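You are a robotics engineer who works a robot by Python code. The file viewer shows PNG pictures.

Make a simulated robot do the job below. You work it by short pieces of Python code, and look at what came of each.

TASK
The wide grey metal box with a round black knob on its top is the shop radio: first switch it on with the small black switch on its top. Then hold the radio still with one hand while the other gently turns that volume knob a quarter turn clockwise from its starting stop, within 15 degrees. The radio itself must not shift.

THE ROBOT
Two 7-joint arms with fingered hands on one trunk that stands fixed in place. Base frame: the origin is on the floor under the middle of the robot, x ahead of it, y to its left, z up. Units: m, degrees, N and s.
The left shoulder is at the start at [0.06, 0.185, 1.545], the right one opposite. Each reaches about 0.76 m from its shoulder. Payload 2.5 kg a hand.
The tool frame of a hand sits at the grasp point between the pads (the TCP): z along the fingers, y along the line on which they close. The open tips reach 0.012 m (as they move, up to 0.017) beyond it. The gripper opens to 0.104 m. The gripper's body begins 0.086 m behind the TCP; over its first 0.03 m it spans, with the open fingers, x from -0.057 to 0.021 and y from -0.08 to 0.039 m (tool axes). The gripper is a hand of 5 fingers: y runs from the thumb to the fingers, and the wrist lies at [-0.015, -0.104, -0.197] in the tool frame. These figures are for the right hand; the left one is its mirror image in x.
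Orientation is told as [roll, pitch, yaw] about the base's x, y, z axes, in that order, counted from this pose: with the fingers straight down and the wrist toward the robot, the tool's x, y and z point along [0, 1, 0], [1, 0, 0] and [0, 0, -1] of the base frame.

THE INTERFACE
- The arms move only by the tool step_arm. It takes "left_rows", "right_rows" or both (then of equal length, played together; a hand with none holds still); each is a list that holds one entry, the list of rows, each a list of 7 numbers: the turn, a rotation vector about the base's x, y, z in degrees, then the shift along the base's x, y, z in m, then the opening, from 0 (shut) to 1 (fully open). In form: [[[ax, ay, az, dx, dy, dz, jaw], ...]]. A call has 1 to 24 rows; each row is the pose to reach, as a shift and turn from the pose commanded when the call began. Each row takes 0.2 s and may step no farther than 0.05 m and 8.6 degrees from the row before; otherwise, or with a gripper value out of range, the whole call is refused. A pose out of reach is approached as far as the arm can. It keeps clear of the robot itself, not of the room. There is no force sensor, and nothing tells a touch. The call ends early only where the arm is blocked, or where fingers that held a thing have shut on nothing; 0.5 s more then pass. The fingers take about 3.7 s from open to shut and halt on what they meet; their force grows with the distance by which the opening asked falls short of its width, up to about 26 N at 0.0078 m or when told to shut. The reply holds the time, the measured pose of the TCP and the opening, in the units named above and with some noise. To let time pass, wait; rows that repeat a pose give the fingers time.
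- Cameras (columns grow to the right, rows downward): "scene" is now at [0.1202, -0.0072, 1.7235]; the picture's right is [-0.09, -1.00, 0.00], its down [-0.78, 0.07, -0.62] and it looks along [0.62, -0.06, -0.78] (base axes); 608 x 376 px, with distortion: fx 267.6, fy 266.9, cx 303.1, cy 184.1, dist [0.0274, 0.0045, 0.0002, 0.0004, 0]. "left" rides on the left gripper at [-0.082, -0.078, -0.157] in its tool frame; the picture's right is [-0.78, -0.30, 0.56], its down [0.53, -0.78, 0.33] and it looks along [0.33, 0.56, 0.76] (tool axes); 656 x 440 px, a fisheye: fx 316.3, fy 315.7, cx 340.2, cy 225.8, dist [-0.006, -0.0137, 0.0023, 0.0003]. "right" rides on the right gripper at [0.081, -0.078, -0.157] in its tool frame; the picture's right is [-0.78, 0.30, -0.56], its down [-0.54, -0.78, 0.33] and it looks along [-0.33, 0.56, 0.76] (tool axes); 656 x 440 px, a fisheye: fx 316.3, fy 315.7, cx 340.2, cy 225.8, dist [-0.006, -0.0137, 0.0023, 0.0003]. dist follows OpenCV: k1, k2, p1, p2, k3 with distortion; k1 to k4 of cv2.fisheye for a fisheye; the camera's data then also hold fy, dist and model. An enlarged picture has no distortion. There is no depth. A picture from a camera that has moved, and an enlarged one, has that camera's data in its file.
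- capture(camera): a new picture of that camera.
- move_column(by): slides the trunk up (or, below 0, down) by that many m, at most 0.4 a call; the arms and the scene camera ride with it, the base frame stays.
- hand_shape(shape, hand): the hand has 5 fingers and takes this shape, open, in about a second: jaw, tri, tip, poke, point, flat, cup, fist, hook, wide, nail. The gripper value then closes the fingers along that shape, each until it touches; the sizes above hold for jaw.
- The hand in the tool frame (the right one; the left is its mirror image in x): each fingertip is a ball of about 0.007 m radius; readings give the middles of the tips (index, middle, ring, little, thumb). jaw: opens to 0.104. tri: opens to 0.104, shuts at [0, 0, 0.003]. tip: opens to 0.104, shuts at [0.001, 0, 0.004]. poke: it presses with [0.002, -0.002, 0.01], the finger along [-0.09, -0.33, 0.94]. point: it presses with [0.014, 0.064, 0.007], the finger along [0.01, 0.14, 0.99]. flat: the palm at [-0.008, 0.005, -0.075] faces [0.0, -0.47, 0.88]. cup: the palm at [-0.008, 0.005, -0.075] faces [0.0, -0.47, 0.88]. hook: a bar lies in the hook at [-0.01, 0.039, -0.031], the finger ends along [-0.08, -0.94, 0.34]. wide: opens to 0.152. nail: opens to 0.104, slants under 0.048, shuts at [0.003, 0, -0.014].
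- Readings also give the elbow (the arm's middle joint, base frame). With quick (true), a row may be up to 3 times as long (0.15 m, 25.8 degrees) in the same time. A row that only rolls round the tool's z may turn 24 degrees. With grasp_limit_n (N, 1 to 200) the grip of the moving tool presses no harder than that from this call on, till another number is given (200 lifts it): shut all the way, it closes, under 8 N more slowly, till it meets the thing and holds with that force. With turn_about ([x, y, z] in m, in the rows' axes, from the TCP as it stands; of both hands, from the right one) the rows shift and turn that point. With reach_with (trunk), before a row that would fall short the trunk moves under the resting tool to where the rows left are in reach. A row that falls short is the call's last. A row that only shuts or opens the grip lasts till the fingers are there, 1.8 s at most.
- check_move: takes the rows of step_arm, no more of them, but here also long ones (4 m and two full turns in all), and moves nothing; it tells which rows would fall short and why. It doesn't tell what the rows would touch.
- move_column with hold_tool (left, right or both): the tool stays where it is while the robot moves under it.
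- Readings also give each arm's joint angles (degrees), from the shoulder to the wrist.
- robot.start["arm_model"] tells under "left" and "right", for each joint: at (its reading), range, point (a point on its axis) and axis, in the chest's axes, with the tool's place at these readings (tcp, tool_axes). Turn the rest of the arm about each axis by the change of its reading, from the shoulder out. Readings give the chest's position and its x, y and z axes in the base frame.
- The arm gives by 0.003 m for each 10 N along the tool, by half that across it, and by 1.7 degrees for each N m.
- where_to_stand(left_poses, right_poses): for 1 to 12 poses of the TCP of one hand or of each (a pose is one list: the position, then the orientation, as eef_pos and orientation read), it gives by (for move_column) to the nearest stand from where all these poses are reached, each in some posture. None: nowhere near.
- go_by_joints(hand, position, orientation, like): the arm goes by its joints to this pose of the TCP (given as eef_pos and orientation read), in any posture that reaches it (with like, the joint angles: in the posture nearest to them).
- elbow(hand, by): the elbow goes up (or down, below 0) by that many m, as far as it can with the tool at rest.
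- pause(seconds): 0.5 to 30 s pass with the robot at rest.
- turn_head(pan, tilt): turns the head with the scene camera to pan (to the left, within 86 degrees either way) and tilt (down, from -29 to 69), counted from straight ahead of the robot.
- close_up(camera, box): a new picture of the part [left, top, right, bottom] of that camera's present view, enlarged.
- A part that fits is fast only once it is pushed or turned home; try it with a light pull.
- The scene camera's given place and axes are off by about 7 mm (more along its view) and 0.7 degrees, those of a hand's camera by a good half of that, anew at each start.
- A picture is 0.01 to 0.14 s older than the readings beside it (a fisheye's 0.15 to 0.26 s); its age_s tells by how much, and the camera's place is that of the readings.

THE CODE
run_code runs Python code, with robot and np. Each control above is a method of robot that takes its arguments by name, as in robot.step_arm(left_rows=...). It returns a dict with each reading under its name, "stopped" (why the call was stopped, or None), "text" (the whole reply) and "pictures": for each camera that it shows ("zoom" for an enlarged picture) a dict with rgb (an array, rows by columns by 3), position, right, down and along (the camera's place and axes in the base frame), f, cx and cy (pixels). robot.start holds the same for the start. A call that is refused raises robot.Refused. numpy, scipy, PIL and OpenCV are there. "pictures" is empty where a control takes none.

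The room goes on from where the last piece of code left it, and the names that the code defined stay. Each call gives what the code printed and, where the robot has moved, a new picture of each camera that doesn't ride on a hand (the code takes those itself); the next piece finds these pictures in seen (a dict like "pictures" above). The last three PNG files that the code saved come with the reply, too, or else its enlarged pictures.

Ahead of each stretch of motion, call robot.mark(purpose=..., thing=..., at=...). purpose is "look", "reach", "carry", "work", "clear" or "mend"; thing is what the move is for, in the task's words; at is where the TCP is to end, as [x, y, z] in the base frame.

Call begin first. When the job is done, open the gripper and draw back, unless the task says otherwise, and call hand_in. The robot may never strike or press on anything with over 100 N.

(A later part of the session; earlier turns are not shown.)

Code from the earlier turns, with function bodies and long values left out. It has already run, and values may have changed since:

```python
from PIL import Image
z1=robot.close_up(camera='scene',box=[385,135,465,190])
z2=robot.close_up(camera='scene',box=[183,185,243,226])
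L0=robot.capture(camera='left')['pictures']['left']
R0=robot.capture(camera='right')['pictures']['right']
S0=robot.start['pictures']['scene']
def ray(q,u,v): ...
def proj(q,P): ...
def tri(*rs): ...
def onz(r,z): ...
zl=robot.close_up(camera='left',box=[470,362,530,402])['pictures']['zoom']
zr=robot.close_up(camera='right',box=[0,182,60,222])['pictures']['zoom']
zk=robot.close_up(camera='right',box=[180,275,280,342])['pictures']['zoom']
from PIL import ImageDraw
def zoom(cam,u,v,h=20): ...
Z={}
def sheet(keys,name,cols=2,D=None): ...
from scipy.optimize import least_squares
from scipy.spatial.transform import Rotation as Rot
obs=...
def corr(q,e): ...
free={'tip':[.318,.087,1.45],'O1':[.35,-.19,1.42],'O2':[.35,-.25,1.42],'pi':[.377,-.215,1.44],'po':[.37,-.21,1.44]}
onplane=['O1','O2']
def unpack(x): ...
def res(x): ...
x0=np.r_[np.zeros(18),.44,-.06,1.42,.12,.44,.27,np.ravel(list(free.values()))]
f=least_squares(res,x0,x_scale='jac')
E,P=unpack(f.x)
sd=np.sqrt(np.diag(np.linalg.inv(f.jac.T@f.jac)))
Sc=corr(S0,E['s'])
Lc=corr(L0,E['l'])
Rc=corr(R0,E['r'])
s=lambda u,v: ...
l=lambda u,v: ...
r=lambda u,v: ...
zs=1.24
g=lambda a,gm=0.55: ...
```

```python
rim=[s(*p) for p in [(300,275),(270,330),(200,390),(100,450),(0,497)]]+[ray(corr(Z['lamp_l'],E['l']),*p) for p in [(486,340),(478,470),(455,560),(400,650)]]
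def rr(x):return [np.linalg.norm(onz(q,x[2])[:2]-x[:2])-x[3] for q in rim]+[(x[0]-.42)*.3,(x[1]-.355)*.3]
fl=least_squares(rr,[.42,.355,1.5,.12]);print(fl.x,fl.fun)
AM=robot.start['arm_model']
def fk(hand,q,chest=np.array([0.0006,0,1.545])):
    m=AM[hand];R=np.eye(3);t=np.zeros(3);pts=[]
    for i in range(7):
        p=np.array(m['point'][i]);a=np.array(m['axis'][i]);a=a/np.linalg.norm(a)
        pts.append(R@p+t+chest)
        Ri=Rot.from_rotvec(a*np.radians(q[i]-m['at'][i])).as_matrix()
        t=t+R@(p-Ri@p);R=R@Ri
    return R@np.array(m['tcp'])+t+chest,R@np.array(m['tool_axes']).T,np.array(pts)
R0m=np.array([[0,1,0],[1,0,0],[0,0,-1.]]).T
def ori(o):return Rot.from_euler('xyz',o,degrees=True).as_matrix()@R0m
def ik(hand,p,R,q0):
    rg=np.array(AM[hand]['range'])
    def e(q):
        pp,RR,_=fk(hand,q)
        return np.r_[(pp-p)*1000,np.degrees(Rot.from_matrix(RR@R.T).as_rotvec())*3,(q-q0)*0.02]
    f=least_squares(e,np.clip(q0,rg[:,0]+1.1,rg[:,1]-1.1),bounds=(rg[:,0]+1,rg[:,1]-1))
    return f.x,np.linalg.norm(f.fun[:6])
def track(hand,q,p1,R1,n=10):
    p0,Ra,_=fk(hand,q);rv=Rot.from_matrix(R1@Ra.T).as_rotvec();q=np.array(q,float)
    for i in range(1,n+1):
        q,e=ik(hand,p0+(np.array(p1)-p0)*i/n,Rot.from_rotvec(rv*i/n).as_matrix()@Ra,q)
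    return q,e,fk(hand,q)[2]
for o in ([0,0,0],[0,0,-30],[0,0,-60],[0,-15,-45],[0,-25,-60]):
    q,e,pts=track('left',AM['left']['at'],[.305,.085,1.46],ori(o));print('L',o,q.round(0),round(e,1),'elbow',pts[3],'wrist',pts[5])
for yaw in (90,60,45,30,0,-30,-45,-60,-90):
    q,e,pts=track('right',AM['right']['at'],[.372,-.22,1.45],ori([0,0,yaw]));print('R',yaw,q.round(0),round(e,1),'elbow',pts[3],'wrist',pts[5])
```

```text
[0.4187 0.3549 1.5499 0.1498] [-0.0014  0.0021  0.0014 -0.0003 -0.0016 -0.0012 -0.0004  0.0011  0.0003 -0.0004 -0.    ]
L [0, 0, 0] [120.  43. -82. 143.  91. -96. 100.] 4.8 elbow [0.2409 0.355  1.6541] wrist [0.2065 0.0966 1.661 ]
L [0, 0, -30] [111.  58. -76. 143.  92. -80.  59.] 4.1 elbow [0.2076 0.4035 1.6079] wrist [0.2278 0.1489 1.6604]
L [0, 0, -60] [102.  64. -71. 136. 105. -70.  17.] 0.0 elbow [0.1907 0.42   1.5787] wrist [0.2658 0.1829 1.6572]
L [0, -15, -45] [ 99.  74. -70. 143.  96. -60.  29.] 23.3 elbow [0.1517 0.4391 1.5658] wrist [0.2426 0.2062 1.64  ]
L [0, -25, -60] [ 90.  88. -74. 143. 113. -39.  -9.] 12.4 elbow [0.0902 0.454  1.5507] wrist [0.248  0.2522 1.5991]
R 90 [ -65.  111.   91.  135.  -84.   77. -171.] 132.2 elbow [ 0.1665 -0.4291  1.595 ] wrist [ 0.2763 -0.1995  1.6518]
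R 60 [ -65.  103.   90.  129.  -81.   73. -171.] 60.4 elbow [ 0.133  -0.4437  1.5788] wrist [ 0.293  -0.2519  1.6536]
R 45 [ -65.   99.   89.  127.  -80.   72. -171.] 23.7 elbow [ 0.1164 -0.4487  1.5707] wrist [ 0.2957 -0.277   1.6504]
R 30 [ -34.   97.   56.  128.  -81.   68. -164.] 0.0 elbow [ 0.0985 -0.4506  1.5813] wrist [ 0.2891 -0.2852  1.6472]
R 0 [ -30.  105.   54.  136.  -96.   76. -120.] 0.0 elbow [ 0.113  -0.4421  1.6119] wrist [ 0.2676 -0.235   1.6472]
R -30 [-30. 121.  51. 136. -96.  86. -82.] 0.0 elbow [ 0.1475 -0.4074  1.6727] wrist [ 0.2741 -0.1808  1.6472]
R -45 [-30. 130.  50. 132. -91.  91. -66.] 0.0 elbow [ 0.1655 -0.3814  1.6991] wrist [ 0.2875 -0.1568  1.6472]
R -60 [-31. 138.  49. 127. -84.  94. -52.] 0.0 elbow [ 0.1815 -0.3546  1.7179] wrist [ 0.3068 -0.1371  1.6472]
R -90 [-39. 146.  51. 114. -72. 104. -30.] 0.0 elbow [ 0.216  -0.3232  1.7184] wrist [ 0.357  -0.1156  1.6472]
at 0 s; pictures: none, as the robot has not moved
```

```python
LC=np.array([.4187,.3549,1.55]);LR=.15
for p_ in [(305,215),(290,170),(230,100),(170,40),(120,0)]:
    o,d=s(*p_);ts=np.linspace(.1,.7,601);X=o+ts[:,None]*d
    rho=np.linalg.norm(X[:,:2]-LC[:2],axis=1);m=rho<LR*.99
    print(p_,np.linalg.norm(np.cross(LC-o,d)), ((X[m,2]-LC[2])/np.sqrt(1-(rho[m]/LR)**2)).min() if m.any() else None)
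def clear(pts):
    seg=np.r_[np.linspace(pts[1],pts[3],20),np.linspace(pts[3],pts[5],20)]
    return (np.linalg.norm(seg-LC,axis=1)-LR).min()
for tcp,o in (([.36,.09,1.455],[0,0,6]),([.36,.09,1.455],[0,0,-15]),([.36,.09,1.455],[15,0,6]),([.36,.09,1.455],[-15,0,6]),([.40,.02,1.44],[0,0,6]),([.38,.03,1.44],[0,0,-15])):
    q,e,pts=track('left',AM['left']['at'],tcp,ori(o));print('L',tcp,o,q.round(0),round(e,1),'elbow',pts[3],'wrist',pts[5],clear(pts))
    rg=np.array(AM['left']['range'])
    for ez in (1.62,1.66,1.70,1.74,1.77):
        def ef(qq):
            pp,RR,ps=fk('left',qq)
            return np.r_[(pp-tcp)*1000,np.degrees(Rot.from_matrix(RR@ori(o).T).as_rotvec())*3,(ps[3][2]-ez)*300]
        ff=least_squares(ef,np.clip(q,rg[:,0]+1.1,rg[:,1]-1.1),bounds=(rg[:,0]+1,rg[:,1]-1));ps=fk('left',ff.x)[2]
        print('    ',ez,ff.x.round(0),round(np.linalg.norm(ff.fun),1),ps[3],round(clear(ps),3))
c=robot.check_move(left_rows=[[[0,0,6,-.075,-.02,-.225,1]]]);print(c)
```

```text
(305, 215) 0.14579044733237076 -0.15165170846140305
(290, 170) 0.1507434642615493 None
(230, 100) 0.15038124308408013 0.15686867976274776
(170, 40) 0.1516754079481953 0.16263416971078476
(120, 0) 0.15186830364991824 0.1589957651288405
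L [0.36, 0.09, 1.455] [0, 0, 6] [117.  43. -88. 135.  82. -95.  97.] 0.0 elbow [0.2487 0.3545 1.6409] wrist [0.2546 0.094  1.6522] 0.04282594642315157
     1.62 [ 110.   42.  -81.  135.   80. -101.   96.] 0.0 [0.2594 0.3528 1.62  ] 0.024
     1.66 [123.  43. -95. 135.  83. -91.  97.] 0.0 [0.238  0.3542 1.66  ] 0.061
     1.7 [ 137.   41. -109.  135.   87.  -80.   98.] 0.0 [0.2124 0.3469 1.7   ] 0.1
     1.74 [ 151.   36. -123.  135.   92.  -67.   98.] 0.0 [0.1817 0.3285 1.74  ] 0.136
     1.77 [ 161.   29. -133.  135.   96.  -57.   97.] 0.0 [0.1534 0.3035 1.77  ] 0.159
L [0.36, 0.09, 1.455] [0, 0, -15] [112.  52. -83. 136.  82. -84.  71.] 0.0 elbow [0.2271 0.387  1.6141] wrist [0.263  0.1315 1.6522] 0.04887538089148791
     1.62 [114.  53. -86. 136.  82. -82.  71.] 0.0 [0.2241 0.3874 1.62  ] 0.053
     1.66 [ 131.   52. -103.  136.   86.  -72.   72.] 0.0 [0.2023 0.385  1.66  ] 0.08
     1.7 [ 146.   48. -120.  136.   89.  -61.   73.] 0.0 [0.178  0.3734 1.7   ] 0.106
     1.74 [ 159.   41. -135.  136.   94.  -49.   72.] 0.0 [0.1506 0.3498 1.74  ] 0.128
     1.77 [ 168.   33. -144.  136.   99.  -38.   70.] 0.0 [0.1269 0.3202 1.77  ] 0.139
L [0.36, 0.09, 1.455] [15, 0, 6] [ 120.   30.  -92.  129.   84. -105.   95.] 0.0 elbow [0.2719 0.3027 1.6666] wrist [0.26   0.0428 1.6494] 0.04458836386087661
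     1.62 [ 109.   30.  -82.  129.   79. -114.   93.] 2.4 [0.2904 0.3023 1.6272] 0.009
     1.66 [ 118.   30.  -91.  129.   84. -106.   95.] 0.0 [0.2755 0.3029 1.66  ] 0.038
     1.7 [ 130.   29. -102.  129.   88.  -96.   95.] 0.0 [0.2514 0.2984 1.7   ] 0.082
     1.74 [ 143.   25. -114.  129.   94.  -84.   95.] 0.0 [0.2202 0.284  1.74  ] 0.132
     1.77 [ 153.   20. -123.  129.   99.  -73.   94.] 0.0 [0.1894 0.2629 1.77  ] 0.169
L [0.36, 0.09, 1.455] [-15, 0, 6] [112.  57. -84. 141.  78. -84.  97.] 0.0 elbow [0.2126 0.4002 1.6073] wrist [0.2493 0.1443 1.6416] 0.058481805501405526
     1.62 [117.  57. -90. 141.  79. -81.  98.] 0.0 [0.2062 0.4006 1.62  ] 0.066
     1.66 [ 135.   55. -109.  141.   82.  -70.   99.] 0.0 [0.1848 0.3963 1.66  ] 0.09
     1.7 [ 151.   50. -126.  141.   85.  -60.  101.] 0.0 [0.1614 0.3828 1.7   ] 0.111
     1.74 [ 163.   42. -140.  141.   88.  -47.  102.] 0.0 [0.1354 0.3573 1.74  ] 0.128
     1.77 [ 169.   36. -146.  141.   90.  -40.  102.] 2.5 [0.1205 0.3343 1.7627] 0.136
L [0.4, 0.02, 1.44] [0, 0, 6] [114.  26. -92. 120.  76. -93. 100.] 0.0 elbow [0.2916 0.2847 1.645 ] wrist [0.2946 0.024  1.6372] 0.023555056553595632
     1.62 [107.  26. -85. 120.  73. -99.  98.] 0.0 [0.3011 0.2842 1.62  ] 0.004
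     1.66 [118.  26. -96. 120.  78. -89. 100.] 0.0 [0.285  0.2836 1.66  ] 0.037
     1.7 [ 129.   24. -107.  120.   84.  -79.  102.] 0.0 [0.2634 0.2752 1.7   ] 0.08
     1.74 [ 140.   19. -118.  120.   90.  -67.  103.] 0.0 [0.2345 0.256  1.74  ] 0.131
     1.77 [ 150.   13. -128.  120.   97.  -55.  102.] 0.0 [0.2044 0.2296 1.77  ] 0.17
L [0.38, 0.03, 1.44] [0, 0, -15] [110.  37. -87. 129.  75. -83.  79.] 0.0 elbow [0.2739 0.3318 1.624 ] wrist [0.283  0.0716 1.6372] 0.014207431834002221
     1.62 [109.  37. -86. 129.  75. -84.  79.] 0.0 [0.2755 0.3316 1.62  ] 0.011
     1.66 [121.  37. -99. 129.  79. -75.  81.] 0.0 [0.2581 0.3301 1.66  ] 0.046
     1.7 [ 133.   34. -111.  129.   83.  -64.   83.] 0.0 [0.2365 0.3203 1.7   ] 0.086
     1.74 [ 145.   29. -123.  129.   88.  -52.   84.] 0.0 [0.2094 0.2996 1.74  ] 0.125
     1.77 [ 154.   22. -133.  129.   93.  -41.   84.] 0.0 [0.1831 0.2725 1.77  ] 0.152
{'stopped': None, 'text': 'every row is in reach\nleft fingertips at the last pose, as now bent (base frame): [[0.412, 0.09, 1.456], [0.412, 0.107, 1.455], [0.411, 0.124, 1.459], [0.406, 0.139, 1.478], [0.295, 0.084, 1.457]]', 'every row is in reach': '', 'left fingertips at the last pose, as now bent (base frame)': [[0.412, 0.09, 1.456], [0.412, 0.107, 1.455], [0.411, 0.124, 1.459], [0.406, 0.139, 1.478], [0.295, 0.084, 1.457]], 'pictures': {}}
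at 0 s; pictures: scene
```

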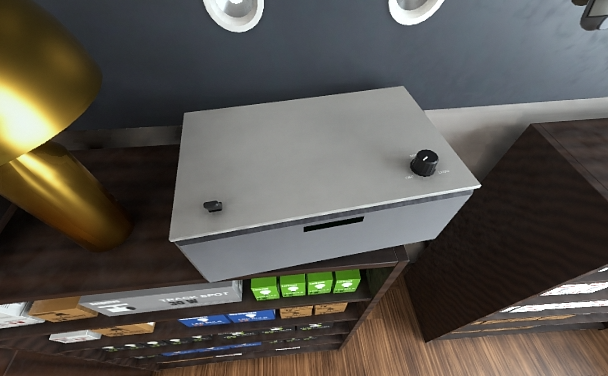

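```python
yaw=f.x[21];A_=np.array([np.cos(yaw),np.sin(yaw),0]);B_=np.array([-np.sin(yaw),np.cos(yaw),0]);ZT=f.x[20]
def loc(X):return np.array([(X-P['tip'])@A_,(X-P['tip'])@B_,X[2]-ZT])*1000
zz=lambda k,c,u,v:ray(corr(Z[k],E[c]),u,v)
for nm,rs in {'base BR':[zz('z2','s',376,156),zz('zl','l',298,204),zz('zr','r',338,338)],'base BL':[zz('zl','l',208,249),zz('zr','r',240,303)],
 'tipL':[zz('z2','s',224,186),zz('zl','l',280,395),zz('zr','r',99,316)],'tipR':[zz('z2','s',334,167),zz('zl','l',375,352),zz('zr','r',193,344)],
 'base FR':[zz('z2','s',385,232),zz('zr','r',304,373)]}.items():
    X,e=tri(*rs);print(nm,loc(X),e)
print(loc(onz(zz('z2','s',273,253),ZT)),loc(onz(zz('z2','s',381,235),ZT)),loc(onz(zz('zr','r',350,340),ZT)))
robot.mark(purpose='reach',thing='small black switch on the radio',at=[0.355,0.09,1.455])
o=robot.elbow(hand='left',by=0.06);print(o['text'])
q=o['left_joint angles']
for tcp,oo in (([.36,.09,1.53],[0,0,0]),([.355,.09,1.455],[0,0,0]),([.435,.07,1.44],[0,0,0])):
    q,e,pts=track('left',q,tcp,ori(oo));print('L',tcp,oo,q.round(0),round(e,1),'elbow',pts[3],'wrist',pts[5],clear(pts))
```

```text
base BR [17.2806 -8.0628  2.9527] [0.0005, 0.0006, 0.001]
base BL [17.2048  7.7399  4.8527] [0.001, 0.001]
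tipL [-0.0332  7.4192 25.6527] [0.0002, 0.0002, 0.0]
tipR [-0.058  -7.467  26.4527] [0.0003, 0.0003, 0.0005]
base FR [ 5.8953 -8.2212 -0.0473] [0.0, 0.0]
[5.5144 8.0059 0.    ] [ 5.4983 -7.6609  0.    ] [17.3304 -8.5251  0.    ]
t: 1.4
left_eef_pos: [0.4289, 0.1089, 1.6835]
left_orientation: [-0.2, 0.0, 0.1]
left_gripper_width: 0.1038
left_shape: jaw
left_fingertips: [[-0.0059, 0.0566, 0.0026], [0.0109, 0.0594, 0.0036], [0.0283, 0.0592, 0.0001], [0.0439, 0.0567, -0.0192], [0.0001, -0.0593, 0.0022]]
left_joint angles: [159.9, 26.9, -119.3, 79.6, 121.1, -83.9, 43.6]
left_elbow: [0.1543, 0.2919, 1.7787]
right_eef_pos: [0.3655, -0.2339, 1.6619]
right_orientation: [0.1, 0.0, -0.1]
right_gripper_width: 0.1039
right_shape: jaw
right_fingertips: [[0.0057, 0.0573, 0.0022], [-0.0108, 0.0588, 0.0036], [-0.0281, 0.0597, 0.0006], [-0.043, 0.0569, -0.0199], [-0.0003, -0.0588, 0.0021]]
right_joint angles: [-16.1, 124.6, 67.8, 97.8, -68.9, 96.2, -140.4]
right_elbow: [0.1126, -0.3976, 1.706]
trunk travel left (down, up): [-0.94, 0.0]
chest position: [0.0004, -0.0006, 1.5442]
chest axes: [[1.0, 0.0, 0.0002], [0.0, 1.0, 0.0002], [-0.0002, -0.0002, 1.0]]
head pan, tilt: [-5.1, 51.6]
L [0.36, 0.09, 1.53] [0, 0, 0] [ 165.   36. -125.  125.  110.  -66.   75.] 0.0 elbow [0.1321 0.3322 1.7607] wrist [0.2556 0.105  1.7272] 0.17652925215402213
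L [0.355, 0.09, 1.455] [0, 0, 0] [ 159.   34. -131.  137.   94.  -57.   92.] 0.0 elbow [0.1551 0.3237 1.7574] wrist [0.2506 0.105  1.6522] 0.14960365902671666
L [0.435, 0.07, 1.44] [0, 0, 0] [ 147.   26. -133.  119.   90.  -52.   87.] 0.0 elbow [0.2092 0.2884 1.7463] wrist [0.3306 0.085  1.6372] 0.1155706347298204
at 1 s; pictures: scene
```

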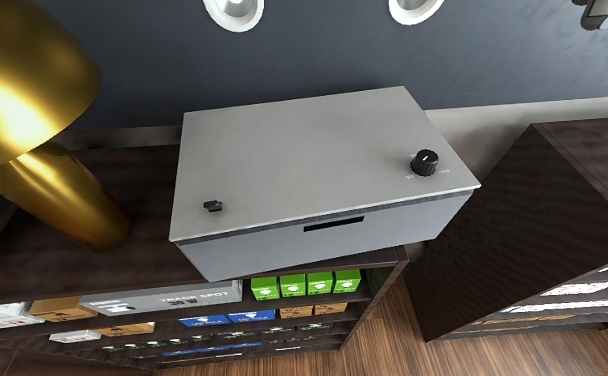

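```python
CMD={'left':[np.array([.429,.1092,1.6835]),ori([-.15,0,.08])],'right':[np.array([.3656,-.2336,1.662]),ori([.1,0,-.1])]}
def ease(n):
    t=np.arange(1,n+1)/n
    return 0.35*t+0.65*(0.5-0.5*np.cos(np.pi*t))
def rows_to(hand,p,o,n,jaw,jaw0=None):
    p0,Ra=CMD[hand];rv=np.degrees(Rot.from_matrix(ori(o)@Ra.T).as_rotvec());jaw0=jaw if jaw0 is None else jaw0
    return [[*map(float,rv*k),*map(float,(np.array(p)-p0)*k),float(jaw0+(jaw-jaw0)*k)] for k in ease(n)]
def go(left=None,right=None,**kw):
    a={}
    if left:a['left_rows']=[left]
    if right:a['right_rows']=[right]
    o=robot.step_arm(**a,**kw)
    for h,rw in(('left',left),('right',right)):
        if rw:
            CMD[h]=[CMD[h][0]+np.array(rw[-1][3:6]),Rot.from_rotvec(np.radians(rw[-1][:3])).as_matrix()@CMD[h][1]]
            print(h,'cmd',CMD[h][0])
    print('stopped',o['stopped']);print(o['text'])
    return o
o=go(left=rows_to('left',[.353,.0897,1.505],[0,0,6],9,1))
L1=robot.capture(camera='left')['pictures']['left'];o1=o
Image.fromarray(L1['rgb']).resize((1312,880),Image.LANCZOS).save('a.png')
uv=proj(corr(L1,E['l']),P['tip'])[0];print(uv)
Z['l1sw']=zoom('left',*uv,45);Z['r1sw']=robot.close_up(camera='right',box=[0,150,90,250])['pictures']['zoom']
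sheet(['l1sw','r1sw'],'b.png')
```

```text
left cmd [0.353  0.0897 1.505 ]
stopped None
t: 3.6
left_eef_pos: [0.3526, 0.0902, 1.5054]
left_orientation: [0.2, -0.1, 6.0]
left_gripper_width: 0.1038
left_shape: jaw
left_fingertips: [[-0.0059, 0.0566, 0.0026], [0.0109, 0.0594, 0.0036], [0.0283, 0.0592, 0.0001], [0.0439, 0.0567, -0.0192], [0.0001, -0.0593, 0.0022]]
left_joint angles: [150.0, 39.9, -111.0, 129.9, 99.9, -78.2, 90.1]
left_elbow: [0.1776, 0.3458, 1.7305]
right_eef_pos: [0.3657, -0.2335, 1.6621]
right_orientation: [0.1, 0.0, -0.1]
right_gripper_width: 0.1039
right_shape: jaw
right_fingertips: [[0.0057, 0.0573, 0.0022], [-0.0108, 0.0588, 0.0036], [-0.0281, 0.0597, 0.0006], [-0.043, 0.0569, -0.0199], [-0.0003, -0.0588, 0.0021]]
right_joint angles: [-16.1, 124.5, 67.8, 98.0, -68.9, 96.1, -140.3]
right_elbow: [0.1157, -0.3989, 1.7047]
left joints allow a turn about the tool's z of: [230.0, -130.0]
trunk travel left (down, up): [-0.94, 0.0]
chest position: [-0.0001, -0.0004, 1.5452]
chest axes: [[1.0, 0.0, 0.0], [0.0, 1.0, -0.0001], [0.0, 0.0001, 1.0]]
head pan, tilt: [-5.1, 51.6]
[402.3653 339.0364]
b.png 656 656
at 4 s; pictures: scene, a.png, b.png
```

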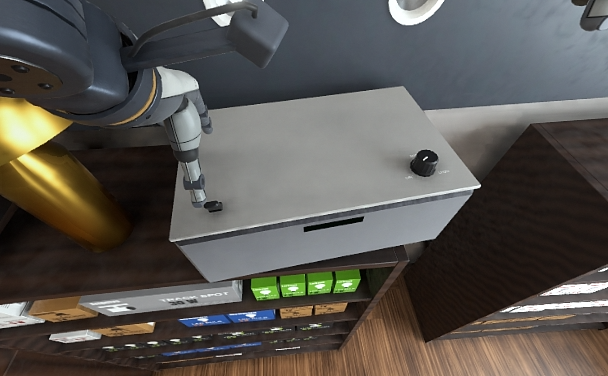

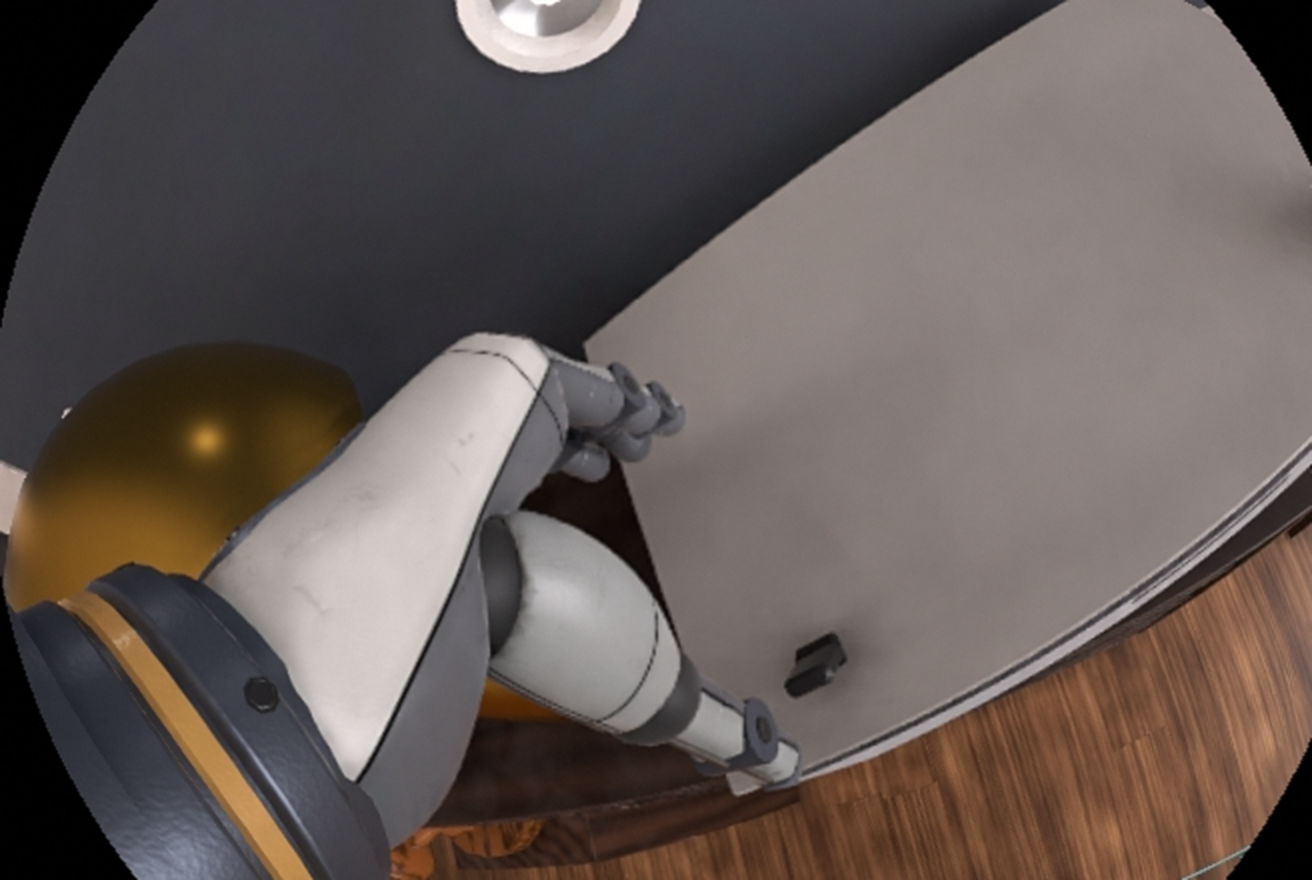

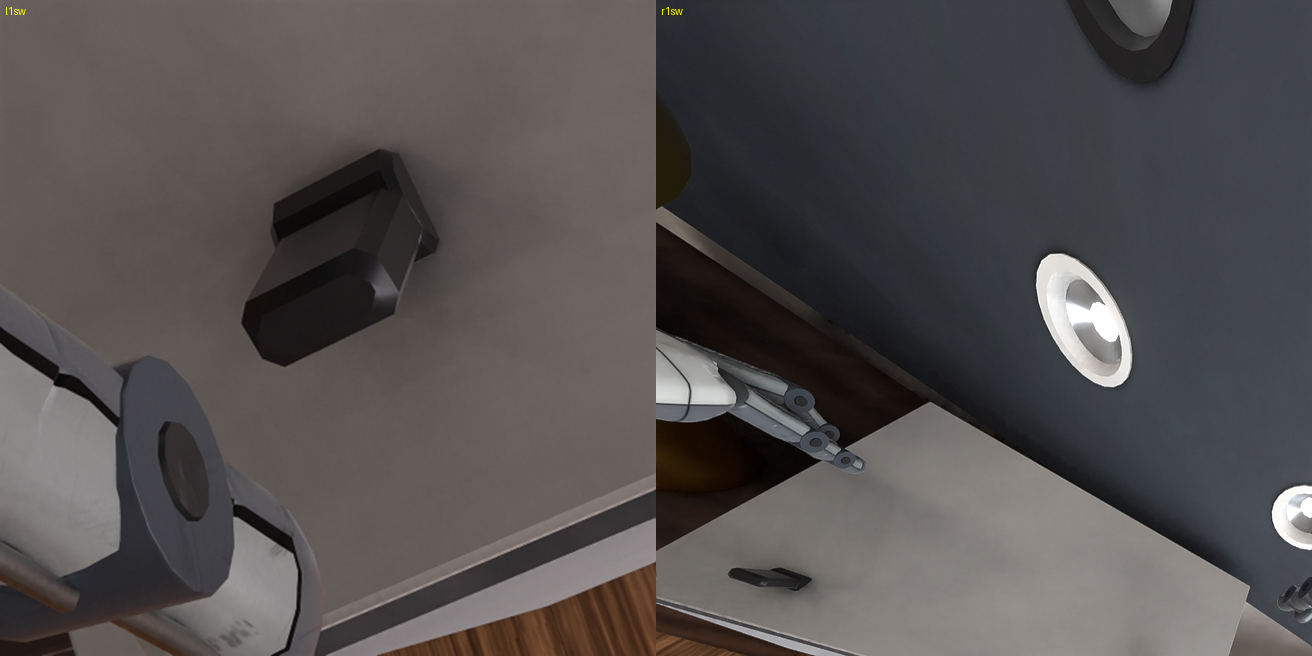

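```python
Z['l1BL']=zoom('left',310,185,40);Z['l1FL']=zoom('left',385,385,30);Z['s1th']=zoom('scene',203,195,22)
Z['r0th']=zoom('right',305,385,30);Z['r0ix']=zoom('right',365,212,30)
def tipw(o,h,i):return np.array(o[h+'_eef_pos'])+ori(o[h+'_orientation'])@np.array(o[h+'_fingertips'][i])
def over(k,c,pts,rad=.007,EE=None):
    q=corr(Z[k],(EE or E)[c]);im=Image.fromarray(Z[k]['rgb']);d=ImageDraw.Draw(im)
    for X in pts:
        w=X-q['position'];w/=np.linalg.norm(w);e1=np.cross(w,[0.1,0.2,1]);e1/=np.linalg.norm(e1);e2=np.cross(w,e1)
        th=np.linspace(0,2*np.pi,40);uv=proj(q,X+rad*(np.cos(th)[:,None]*e1+np.sin(th)[:,None]*e2))
        d.line([tuple(x) for x in uv],fill=(255,0,0));u=proj(q,X)[0];d.ellipse([u[0]-2,u[1]-2,u[0]+2,u[1]+2],fill=(255,0,0));print(k,u)
    return {'rgb':np.array(im)}
D={'a':over('l1BL','l',[tipw(o1,'left',i) for i in range(3)]+[P['BL']]),'b':over('l1FL','l',[tipw(o1,'left',4),P['FL']]),'c':over('s1th','s',[tipw(o1,'left',4)]),
'd':over('r0th','r',[tipw(o1,'right',4)]),'e':over('r0ix','r',[tipw(o1,'right',i) for i in range(3)])}
sheet(['a','b','c'],'a.png',3,D);sheet(['d','e'],'b.png',2,D)
```

```text
l1BL [493.6983 513.094 ]
l1BL [353.3296 596.1246]
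l1BL [192.9376 686.3059]
l1BL [181.6573 216.0367]
l1FL [289.357 188.345]
l1FL [151.8819 410.4217]
s1th [261.1027 211.3637]
r0th [363.927  251.2386]
r0ix [268.7836 307.8974]
r0ix [401.0317 401.0836]
r0ix [561.8345 482.8778]
a.png 656 656
b.png 656 656
at 4 s; pictures: a.png, b.png
```

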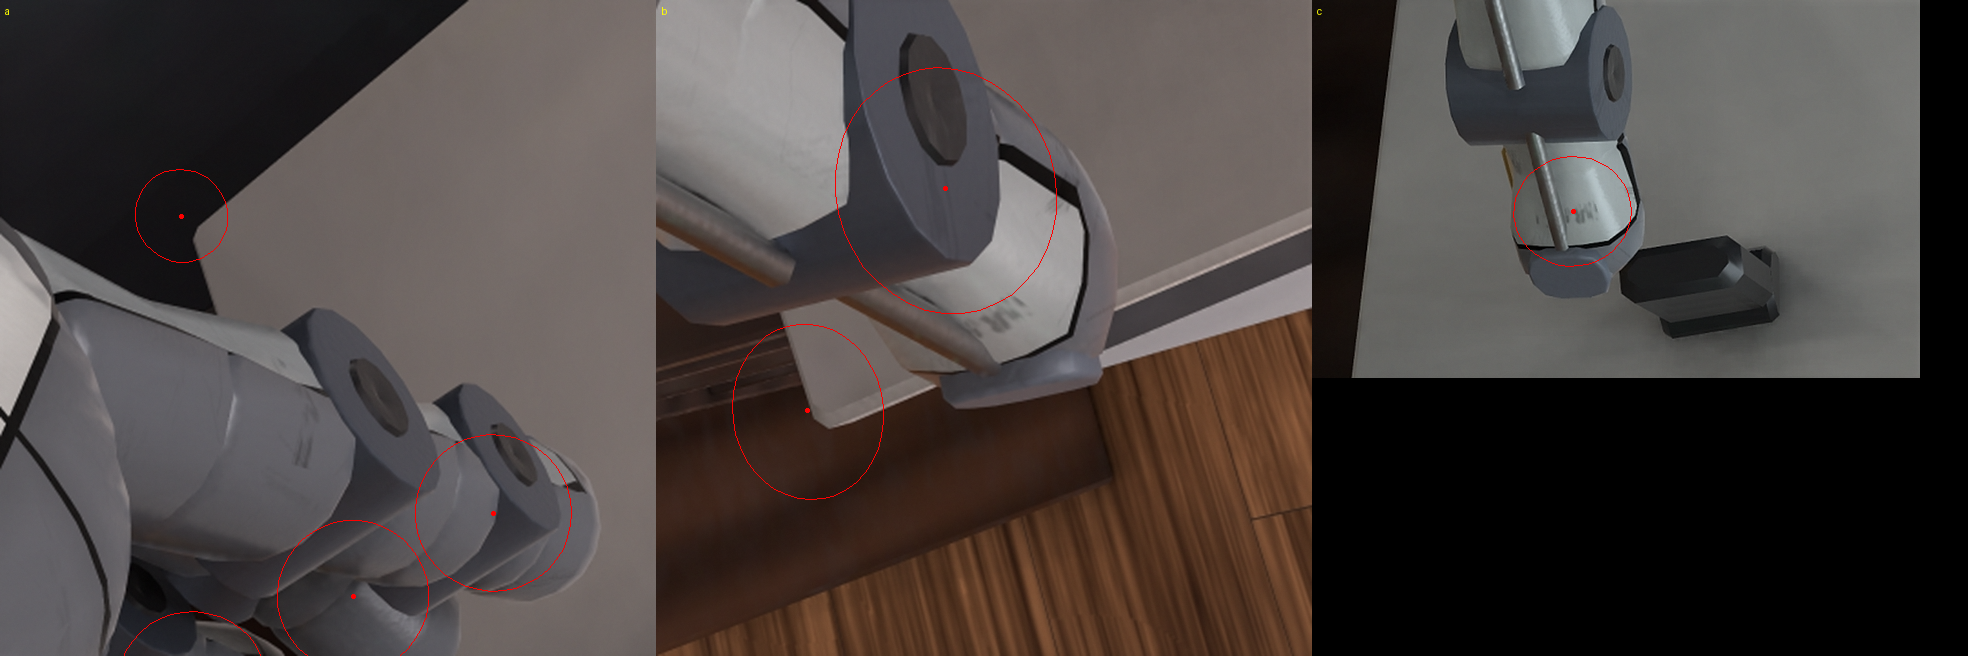

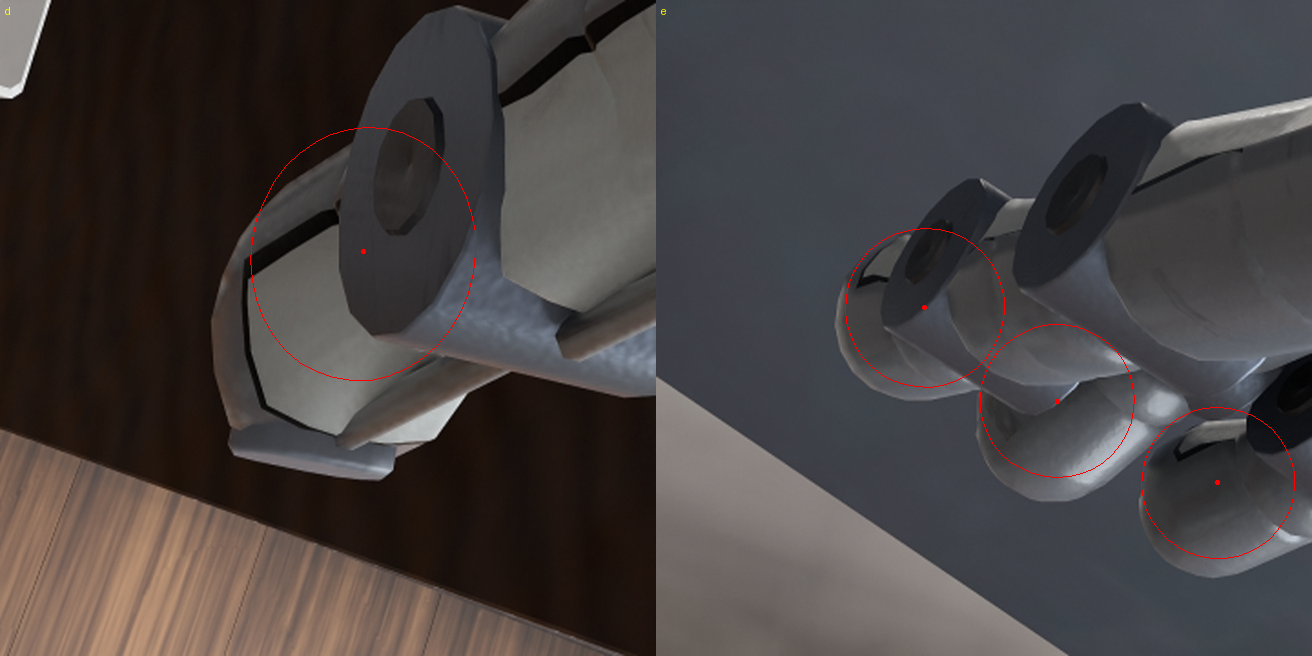

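```python
obs+= [('l','l1sw','tip',315,318),('l','l1BL','BL',193,232),('l','l1FL','FL',165,426)]
known=[('l','l1BL',tipw(o1,'left',0),520,521,.004),('l','l1FL',tipw(o1,'left',4),325,240,.008),('s','s1th',tipw(o1,'left',4),266,228,.005),
('r','r0ix',tipw(o1,'right',0),259,320,.004),('r','r0ix',tipw(o1,'right',1),400,423,.004),('r','r0ix',tipw(o1,'right',2),561,500,.004),('r','r0th',tipw(o1,'right',4),345,315,.008)]
def res2(x):
    E,P=unpack(x);R=list(res(x))
    for c,k,X,u,v,sg in known:
        o,d=ray(corr(Z[k],E[c]),u,v);w=X-o;w/=np.linalg.norm(w);R+=list((w-d)/sg)
    return np.array(R)
f=least_squares(res2,f.x,x_scale='jac');E,P=unpack(f.x)
sd=np.sqrt(np.diag(np.linalg.inv(f.jac.T@f.jac)))
print(f.cost,E,f.x[18:24],np.degrees(f.x[21]),sd[18:]);print(P);print(f.fun.round(1))
for k in('l1sw','l1BL','l1FL','zl'):print(Z[k]['position'],Z[k]['along'])
```

```text
21.097489008104 {'s': array([ 0.0075, -0.0058, -0.0163, -0.029 , -0.2211,  0.1786]), 'l': array([-0.0048, -0.0011,  0.0055, -0.2619, -0.2421,  0.3379]), 'r': array([-0.0005,  0.0002,  0.0063, -0.0209, -0.1398,  0.0019])} [ 0.4421 -0.0603  1.4282  0.1101  0.4385  0.2676] 6.306855540371925 [0.001  0.0006 0.0016 0.0025 0.0014 0.0009 0.0009 0.0009 0.0016 0.001  0.0007 0.0016 0.001  0.0008 0.0016 0.001  0.0008 0.0019 0.001  0.0008 0.0019]
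{'BL': array([0.551 , 0.1724, 1.4282]), 'BR': array([ 0.5991, -0.2635,  1.4282]), 'FL': array([0.285 , 0.143 , 1.4282]), 'FR': array([ 0.3332, -0.2929,  1.4282]), 'tip': array([0.317 , 0.0882, 1.455 ]), 'O1': array([ 0.3565, -0.191 ,  1.4292]), 'O2': array([ 0.3627, -0.2467,  1.4293]), 'pi': array([ 0.3719, -0.2175,  1.4556]), 'po': array([ 0.3658, -0.2092,  1.4563])}
[-0.1  0.9  0.3  0.   0.5 -0.3  0.  -0.3 -0.2 -0.5 -0.6  0.2 -1.   0.2 -0.4  0.2 -0.4  0.4  0.4  0.3  0.   0.5 -0.1  0.3 -0.1 -0.  -0.  -0.3  0.5
 -0.2  0.1 -0.1  0.1 -1.2  1.2  0.3 -0.7 -0.4 -0.3 -0.1 -0.2  0.   0.1  0.2 -0.  -0.1  0.1 -0.2  0.1 -0.1  0.  -0.  -0.   0.   0.   0.  -0.   0.1
  0.1 -0.  -0.1 -0.1  0.   0.9 -0.4 -0.   0.4  0.3  0.6  0.3 -0.6 -0.3  1.9 -1.5 -2.3 -0.1 -0.5  0.4 -1.9 -0.5  1.4 -0.9 -0.8  1.1 -0.2  0.1  1.6
 -0.1 -0.5  0.  -0.   0.1 -1.2  1.  -0.4  0.3 -0.2 -0.1  1.6 -0.6  0.9 -0.2 -0.7  0.2  0.4  0.4  0.1 -0.   0.1 -0.1  1.3  0.2  0. ]
[ 0.2823 -0.0004  1.6633] [ 0.5188  0.3903 -0.7606]
[ 0.2823 -0.0004  1.6633] [ 0.5188  0.3903 -0.7606]
[ 0.2823 -0.0004  1.6633] [ 0.5188  0.3903 -0.7606]
[0.351  0.0256 1.8432] [ 0.5555  0.3344 -0.7613]
at 4 s; pictures: none, as the robot has not moved
```

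```python
yaw=f.x[21];A_=np.array([np.cos(yaw),np.sin(yaw),0]);B_=np.array([-np.sin(yaw),np.cos(yaw),0]);ZT=f.x[20]
TIP=P['tip'].copy()
def sw(a):
    p=TIP+A_*(a+.0593);p[2]=1.4547;return p
robot.mark(purpose='reach',thing='small black switch on the radio',at=sw(-.021).tolist())
o=go(left=rows_to('left',sw(-.021),[0,0,6],4,1))
if not o['stopped']:
    robot.mark(purpose='work',thing='small black switch on the radio',at=sw(.0065).tolist())
    o=go(left=rows_to('left',sw(.0065),[0,0,6],7,1))
Z['l2sw']=zoom('left',400,370,45);Z['r2sw']=robot.close_up(camera='right',box=[0,182,60,222])['pictures']['zoom'];Z['s2sw']=robot.close_up(camera='scene',box=[173,175,253,226])['pictures']['zoom']
sheet(['l2sw','r2sw','s2sw'],'a.png',3)
```

```text
left cmd [0.3551 0.0924 1.4547]
stopped None
t: 4.8
left_eef_pos: [0.3547, 0.0929, 1.4545]
left_orientation: [0.2, 0.1, 5.9]
left_gripper_width: 0.1038
left_shape: jaw
left_fingertips: [[-0.0059, 0.0566, 0.0026], [0.0109, 0.0594, 0.0036], [0.0283, 0.0592, 0.0001], [0.0439, 0.0567, -0.0192], [0.0001, -0.0593, 0.0022]]
left_joint angles: [145.6, 39.0, -116.6, 136.2, 90.2, -73.2, 98.3]
left_elbow: [0.1934, 0.3411, 1.7209]
right_eef_pos: [0.3658, -0.2335, 1.6621]
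right_orientation: [0.1, 0.0, -0.1]
right_gripper_width: 0.1039
right_shape: jaw
right_fingertips: [[0.0057, 0.0573, 0.0022], [-0.0108, 0.0588, 0.0036], [-0.0281, 0.0597, 0.0006], [-0.043, 0.0569, -0.0199], [-0.0003, -0.0588, 0.0021]]
right_joint angles: [-16.1, 124.5, 67.8, 97.9, -68.9, 96.1, -140.3]
right_elbow: [0.1157, -0.3989, 1.7047]
left joints allow a turn about the tool's z of: [240.0, -120.0]
trunk travel left (down, up): [-0.94, 0.0]
chest position: [-0.0001, -0.0004, 1.5449]
chest axes: [[1.0, 0.0, 0.0], [0.0, 1.0, -0.0001], [0.0, 0.0001, 1.0]]
head pan, tilt: [-5.1, 51.6]
left cmd [0.3824 0.0954 1.4547]
stopped None
t: 6.7
left_eef_pos: [0.3816, 0.0956, 1.456]
left_orientation: [0.1, 0.1, 5.9]
left_gripper_width: 0.1038
left_shape: jaw
left_fingertips: [[-0.0059, 0.0566, 0.0026], [0.0109, 0.0594, 0.0036], [0.0283, 0.0592, 0.0001], [0.0439, 0.0567, -0.0192], [0.0006, -0.0595, 0.0018]]
left_joint angles: [142.8, 39.0, -117.9, 130.8, 88.0, -72.3, 93.8]
left_elbow: [0.1986, 0.3388, 1.7162]
right_eef_pos: [0.3655, -0.2336, 1.6621]
right_orientation: [0.1, 0.0, -0.1]
right_gripper_width: 0.1039
right_shape: jaw
right_fingertips: [[0.0057, 0.0573, 0.0022], [-0.0108, 0.0588, 0.0036], [-0.0281, 0.0597, 0.0006], [-0.043, 0.0569, -0.0199], [-0.0003, -0.0588, 0.0021]]
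right_joint angles: [-16.1, 124.5, 67.8, 97.9, -68.9, 96.1, -140.4]
right_elbow: [0.1157, -0.3989, 1.7047]
left joints allow a turn about the tool's z of: [230.0, -120.0]
trunk travel left (down, up): [-0.94, 0.0]
chest position: [-0.0003, -0.0005, 1.5449]
chest axes: [[1.0, 0.0, 0.0001], [0.0, 1.0, 0.0], [-0.0001, 0.0, 1.0]]
head pan, tilt: [-5.1, 51.6]
a.png 656 656
at 7 s; pictures: scene, a.png
```

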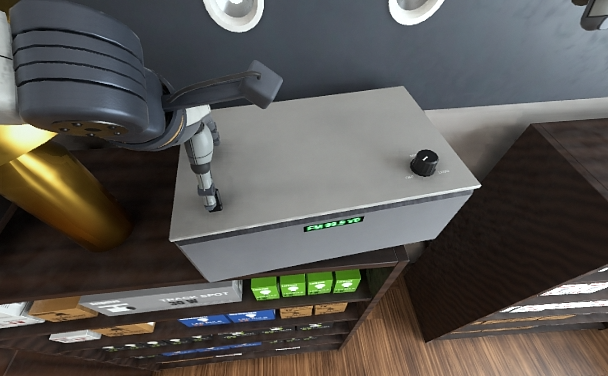

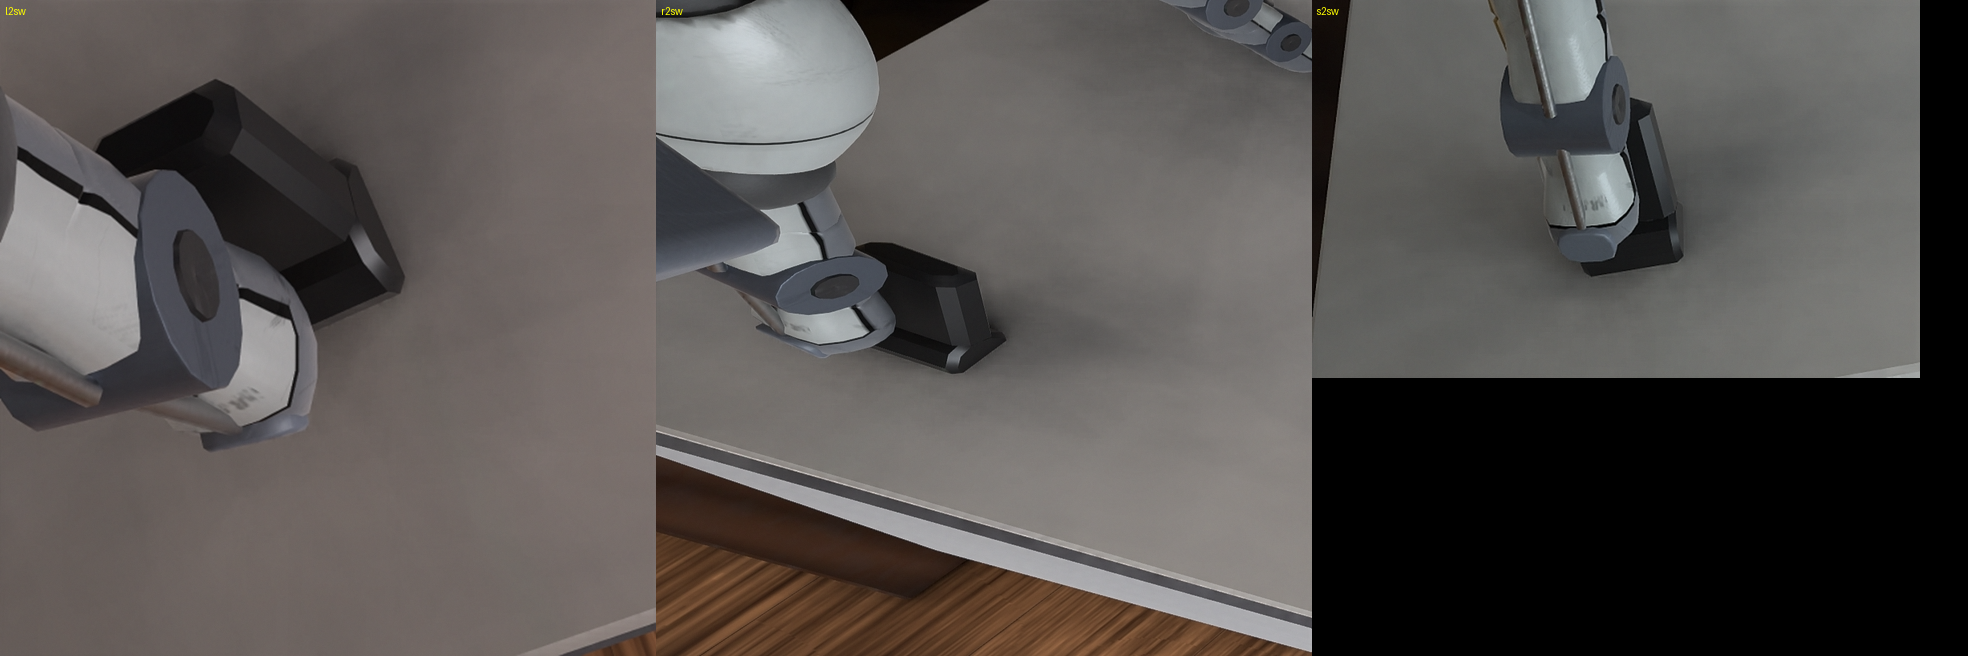

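```python
qL=o['left_joint angles']
for th,yw in (((.325,.055),6),((.325,.055),-10),((.32,.055),-20),((.325,.121),0),((.325,.121),-10),((.365,.09),6),((.365,.07),-10)):
    tcp=np.r_[np.array(th)+.0593*np.array([np.cos(np.radians(yw)),np.sin(np.radians(yw))]),1.436]
    q,e,pts=track('left',qL,tcp,ori([0,0,yw]));print(tcp,yw,q.round(0),'elbow',pts[3],'wrist',pts[5],round(clear(pts),3),'cam',tcp+ori([0,0,yw])@[-.082,-.078,-.157])
# knob centre
q=corr(Z['zk'],E['r']);q1=corr(Z['z1'],E['s'])
def circ(X):
    X=np.array(X)[:,:2];ff=least_squares(lambda c:np.linalg.norm(X-c[:2],axis=1)-c[2],[*X.mean(0),.015]);return ff.x
print('top',circ([onz(ray(q,*p),1.4535) for p in [(395,217),(424,231),(445,256),(453,285),(448,317),(430,345),(403,363),(372,368),(342,360),(315,341),(301,312),(301,280),(313,251),(335,229),(364,217)]]))
print('skirt',circ([onz(ray(q,*p),1.431) for p in [(341,218),(307,230),(279,254),(261,286),(257,321),(267,356),(294,382),(329,394),(365,391)]]))
print('skirt s',circ([onz(ray(q1,*p),ZT+.001) for p in [(202,219),(215,246),(240,269),(270,283),(303,289),(335,285),(360,270),(378,243)]]))
dd=P['po']-P['pi'];print('pointer',np.degrees(np.arctan2(dd[1],dd[0])))
K=np.array([.374,-.2195,1.449])
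for y0 in (45,35,30,20):
    d=K-CMD['right'][0]
    c=robot.check_move(right_rows=[[[0,0,y0,d[0],d[1],d[2]+.06,.7],[0,0,y0,*d,.7]]+[[0,0,y0-a,*d,.3] for a in(30,60,95)]]);print(y0,c['text'])
```

```text
[0.384  0.0612 1.436 ] 6 [ 139.   30. -117.  129.   85.  -71.  102.] elbow [0.2267 0.3049 1.722 ] wrist [0.2785 0.0653 1.6332] 0.108 cam [ 0.315  -0.0285  1.593 ]
[0.3834 0.0447 1.436 ] -10 [ 137.   34. -116.  130.   83.  -63.   87.] elbow [0.2273 0.3206 1.7097] wrist [0.2832 0.0776 1.6332] 0.095 cam [ 0.2923 -0.0225  1.593 ]
[0.3757 0.0347 1.436 ] -20 [ 136.   36. -115.  130.   83.  -59.   77.] elbow [0.2267 0.3296 1.7025] wrist [0.2827 0.0846 1.6332] 0.09 cam [ 0.2744 -0.0157  1.593 ]
[0.3843 0.121  1.436 ] 0 [ 141.   48. -122.  135.   82.  -68.   86.] elbow [0.1897 0.3742 1.6893] wrist [0.2799 0.136  1.6332] 0.087 cam [0.3063 0.039  1.593 ]
[0.3834 0.1107 1.436 ] -10 [ 140.   50. -121.  134.   82.  -63.   75.] elbow [0.188  0.3818 1.6804] wrist [0.2832 0.1436 1.6332] 0.081 cam [0.2923 0.0435 1.593 ]
[0.424  0.0962 1.436 ] 6 [ 137.   37. -121.  124.   82.  -68.   91.] elbow [0.2231 0.3325 1.7035] wrist [0.3185 0.1002 1.6332] 0.082 cam [0.355  0.0065 1.593 ]
[0.4234 0.0597 1.436 ] -10 [ 134.   36. -118.  122.   83.  -61.   78.] elbow [0.2323 0.3285 1.6974] wrist [0.3232 0.0926 1.6332] 0.076 cam [ 0.3323 -0.0075  1.593 ]
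top [ 0.374  -0.2198  0.0153]
skirt [ 0.3737 -0.2197  0.0185]
skirt s [ 0.3741 -0.2204  0.0191]
pointer 126.0052696582349
45 right hand would fall short: row 1, 2 (row 1: joint 1, 7 at its end (1 is at the shoulder); short by 0.022 m and 7.0 degrees; another posture of the arm reaches the last pose; with reach_with the robot looks for a place from which the rows are in reach)
right fingertips at the last pose, as now bent (base frame): [[0.416, -0.259, 1.446], [0.404, -0.27, 1.445], [0.391, -0.281, 1.449], [0.378, -0.289, 1.468], [0.336, -0.173, 1.447]]
35 every row is in reach
right fingertips at the last pose, as now bent (base frame): [[0.408, -0.265, 1.446], [0.394, -0.275, 1.445], [0.379, -0.283, 1.449], [0.365, -0.289, 1.468], [0.345, -0.167, 1.447]]
30 every row is in reach
right fingertips at the last pose, as now bent (base frame): [[0.404, -0.268, 1.446], [0.389, -0.276, 1.445], [0.374, -0.283, 1.449], [0.359, -0.288, 1.468], [0.349, -0.165, 1.447]]
20 every row is in reach
right fingertips at the last pose, as now bent (base frame): [[0.395, -0.273, 1.446], [0.379, -0.278, 1.445], [0.362, -0.282, 1.449], [0.347, -0.284, 1.468], [0.359, -0.161, 1.447]]
at 7 s; pictures: scene
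```

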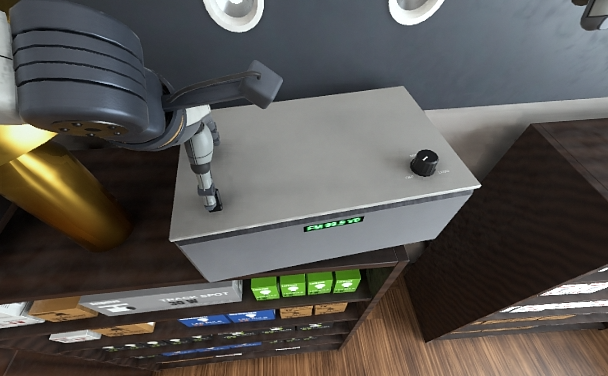

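```python
from scipy.interpolate import PchipInterpolator
p0=CMD['left'][0].copy();H=np.array([.381,.062,1.4365])
W=np.array([p0,p0+[-.006,-.003,.001],[.378,.075,1.455],[.381,.063,1.448],[.381,.062,1.441],H])
path=PchipInterpolator([0,1,3,5,7,10],W)(np.arange(1,11))
robot.mark(purpose='reach',thing='radio (hold it still)',at=H.tolist())
o=go(left=[[0,0,0,*map(float,p-p0),1] for p in path])
Z['l3']=zoom('left',390,375,50);Z['r3']=robot.close_up(camera='right',box=[0,130,110,240])['pictures']['zoom'];Z['s3']=robot.close_up(camera='scene',box=[170,130,320,226])['pictures']['zoom']
sheet(['l3','r3','s3'],'a.png',3)
```

```text
left cmd [0.381  0.062  1.4365]
stopped None
t: 8.9
left_eef_pos: [0.382, 0.0626, 1.4415]
left_orientation: [0.1, -1.1, 5.8]
left_gripper_width: 0.1029
left_shape: jaw
left_fingertips: [[-0.0059, 0.0566, 0.0026], [0.0113, 0.0588, 0.0032], [0.0283, 0.0592, 0.0001], [0.0439, 0.0567, -0.0192], [0.0006, -0.0595, 0.0018]]
left_joint angles: [140.4, 30.0, -117.2, 129.7, 85.7, -70.8, 102.5]
left_elbow: [0.223, 0.3069, 1.7262]
right_eef_pos: [0.3648, -0.2322, 1.6624]
right_orientation: [0.1, -0.1, -0.1]
right_gripper_width: 0.1039
right_shape: jaw
right_fingertips: [[0.0057, 0.0573, 0.0022], [-0.0108, 0.0588, 0.0036], [-0.0281, 0.0597, 0.0006], [-0.043, 0.0569, -0.0199], [-0.0003, -0.0588, 0.0021]]
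right_joint angles: [-16.1, 124.5, 67.8, 98.0, -68.9, 96.1, -140.3]
right_elbow: [0.1157, -0.3989, 1.7047]
left joints allow a turn about the tool's z of: [240.0, -120.0]
trunk travel left (down, up): [-0.94, 0.0]
chest position: [-0.0012, 0.0005, 1.5457]
chest axes: [[1.0, 0.0, 0.0011], [0.0, 1.0, -0.0001], [-0.0011, 0.0001, 1.0]]
head pan, tilt: [-5.1, 51.6]
a.png 656 656
at 9 s; pictures: scene, a.png
```

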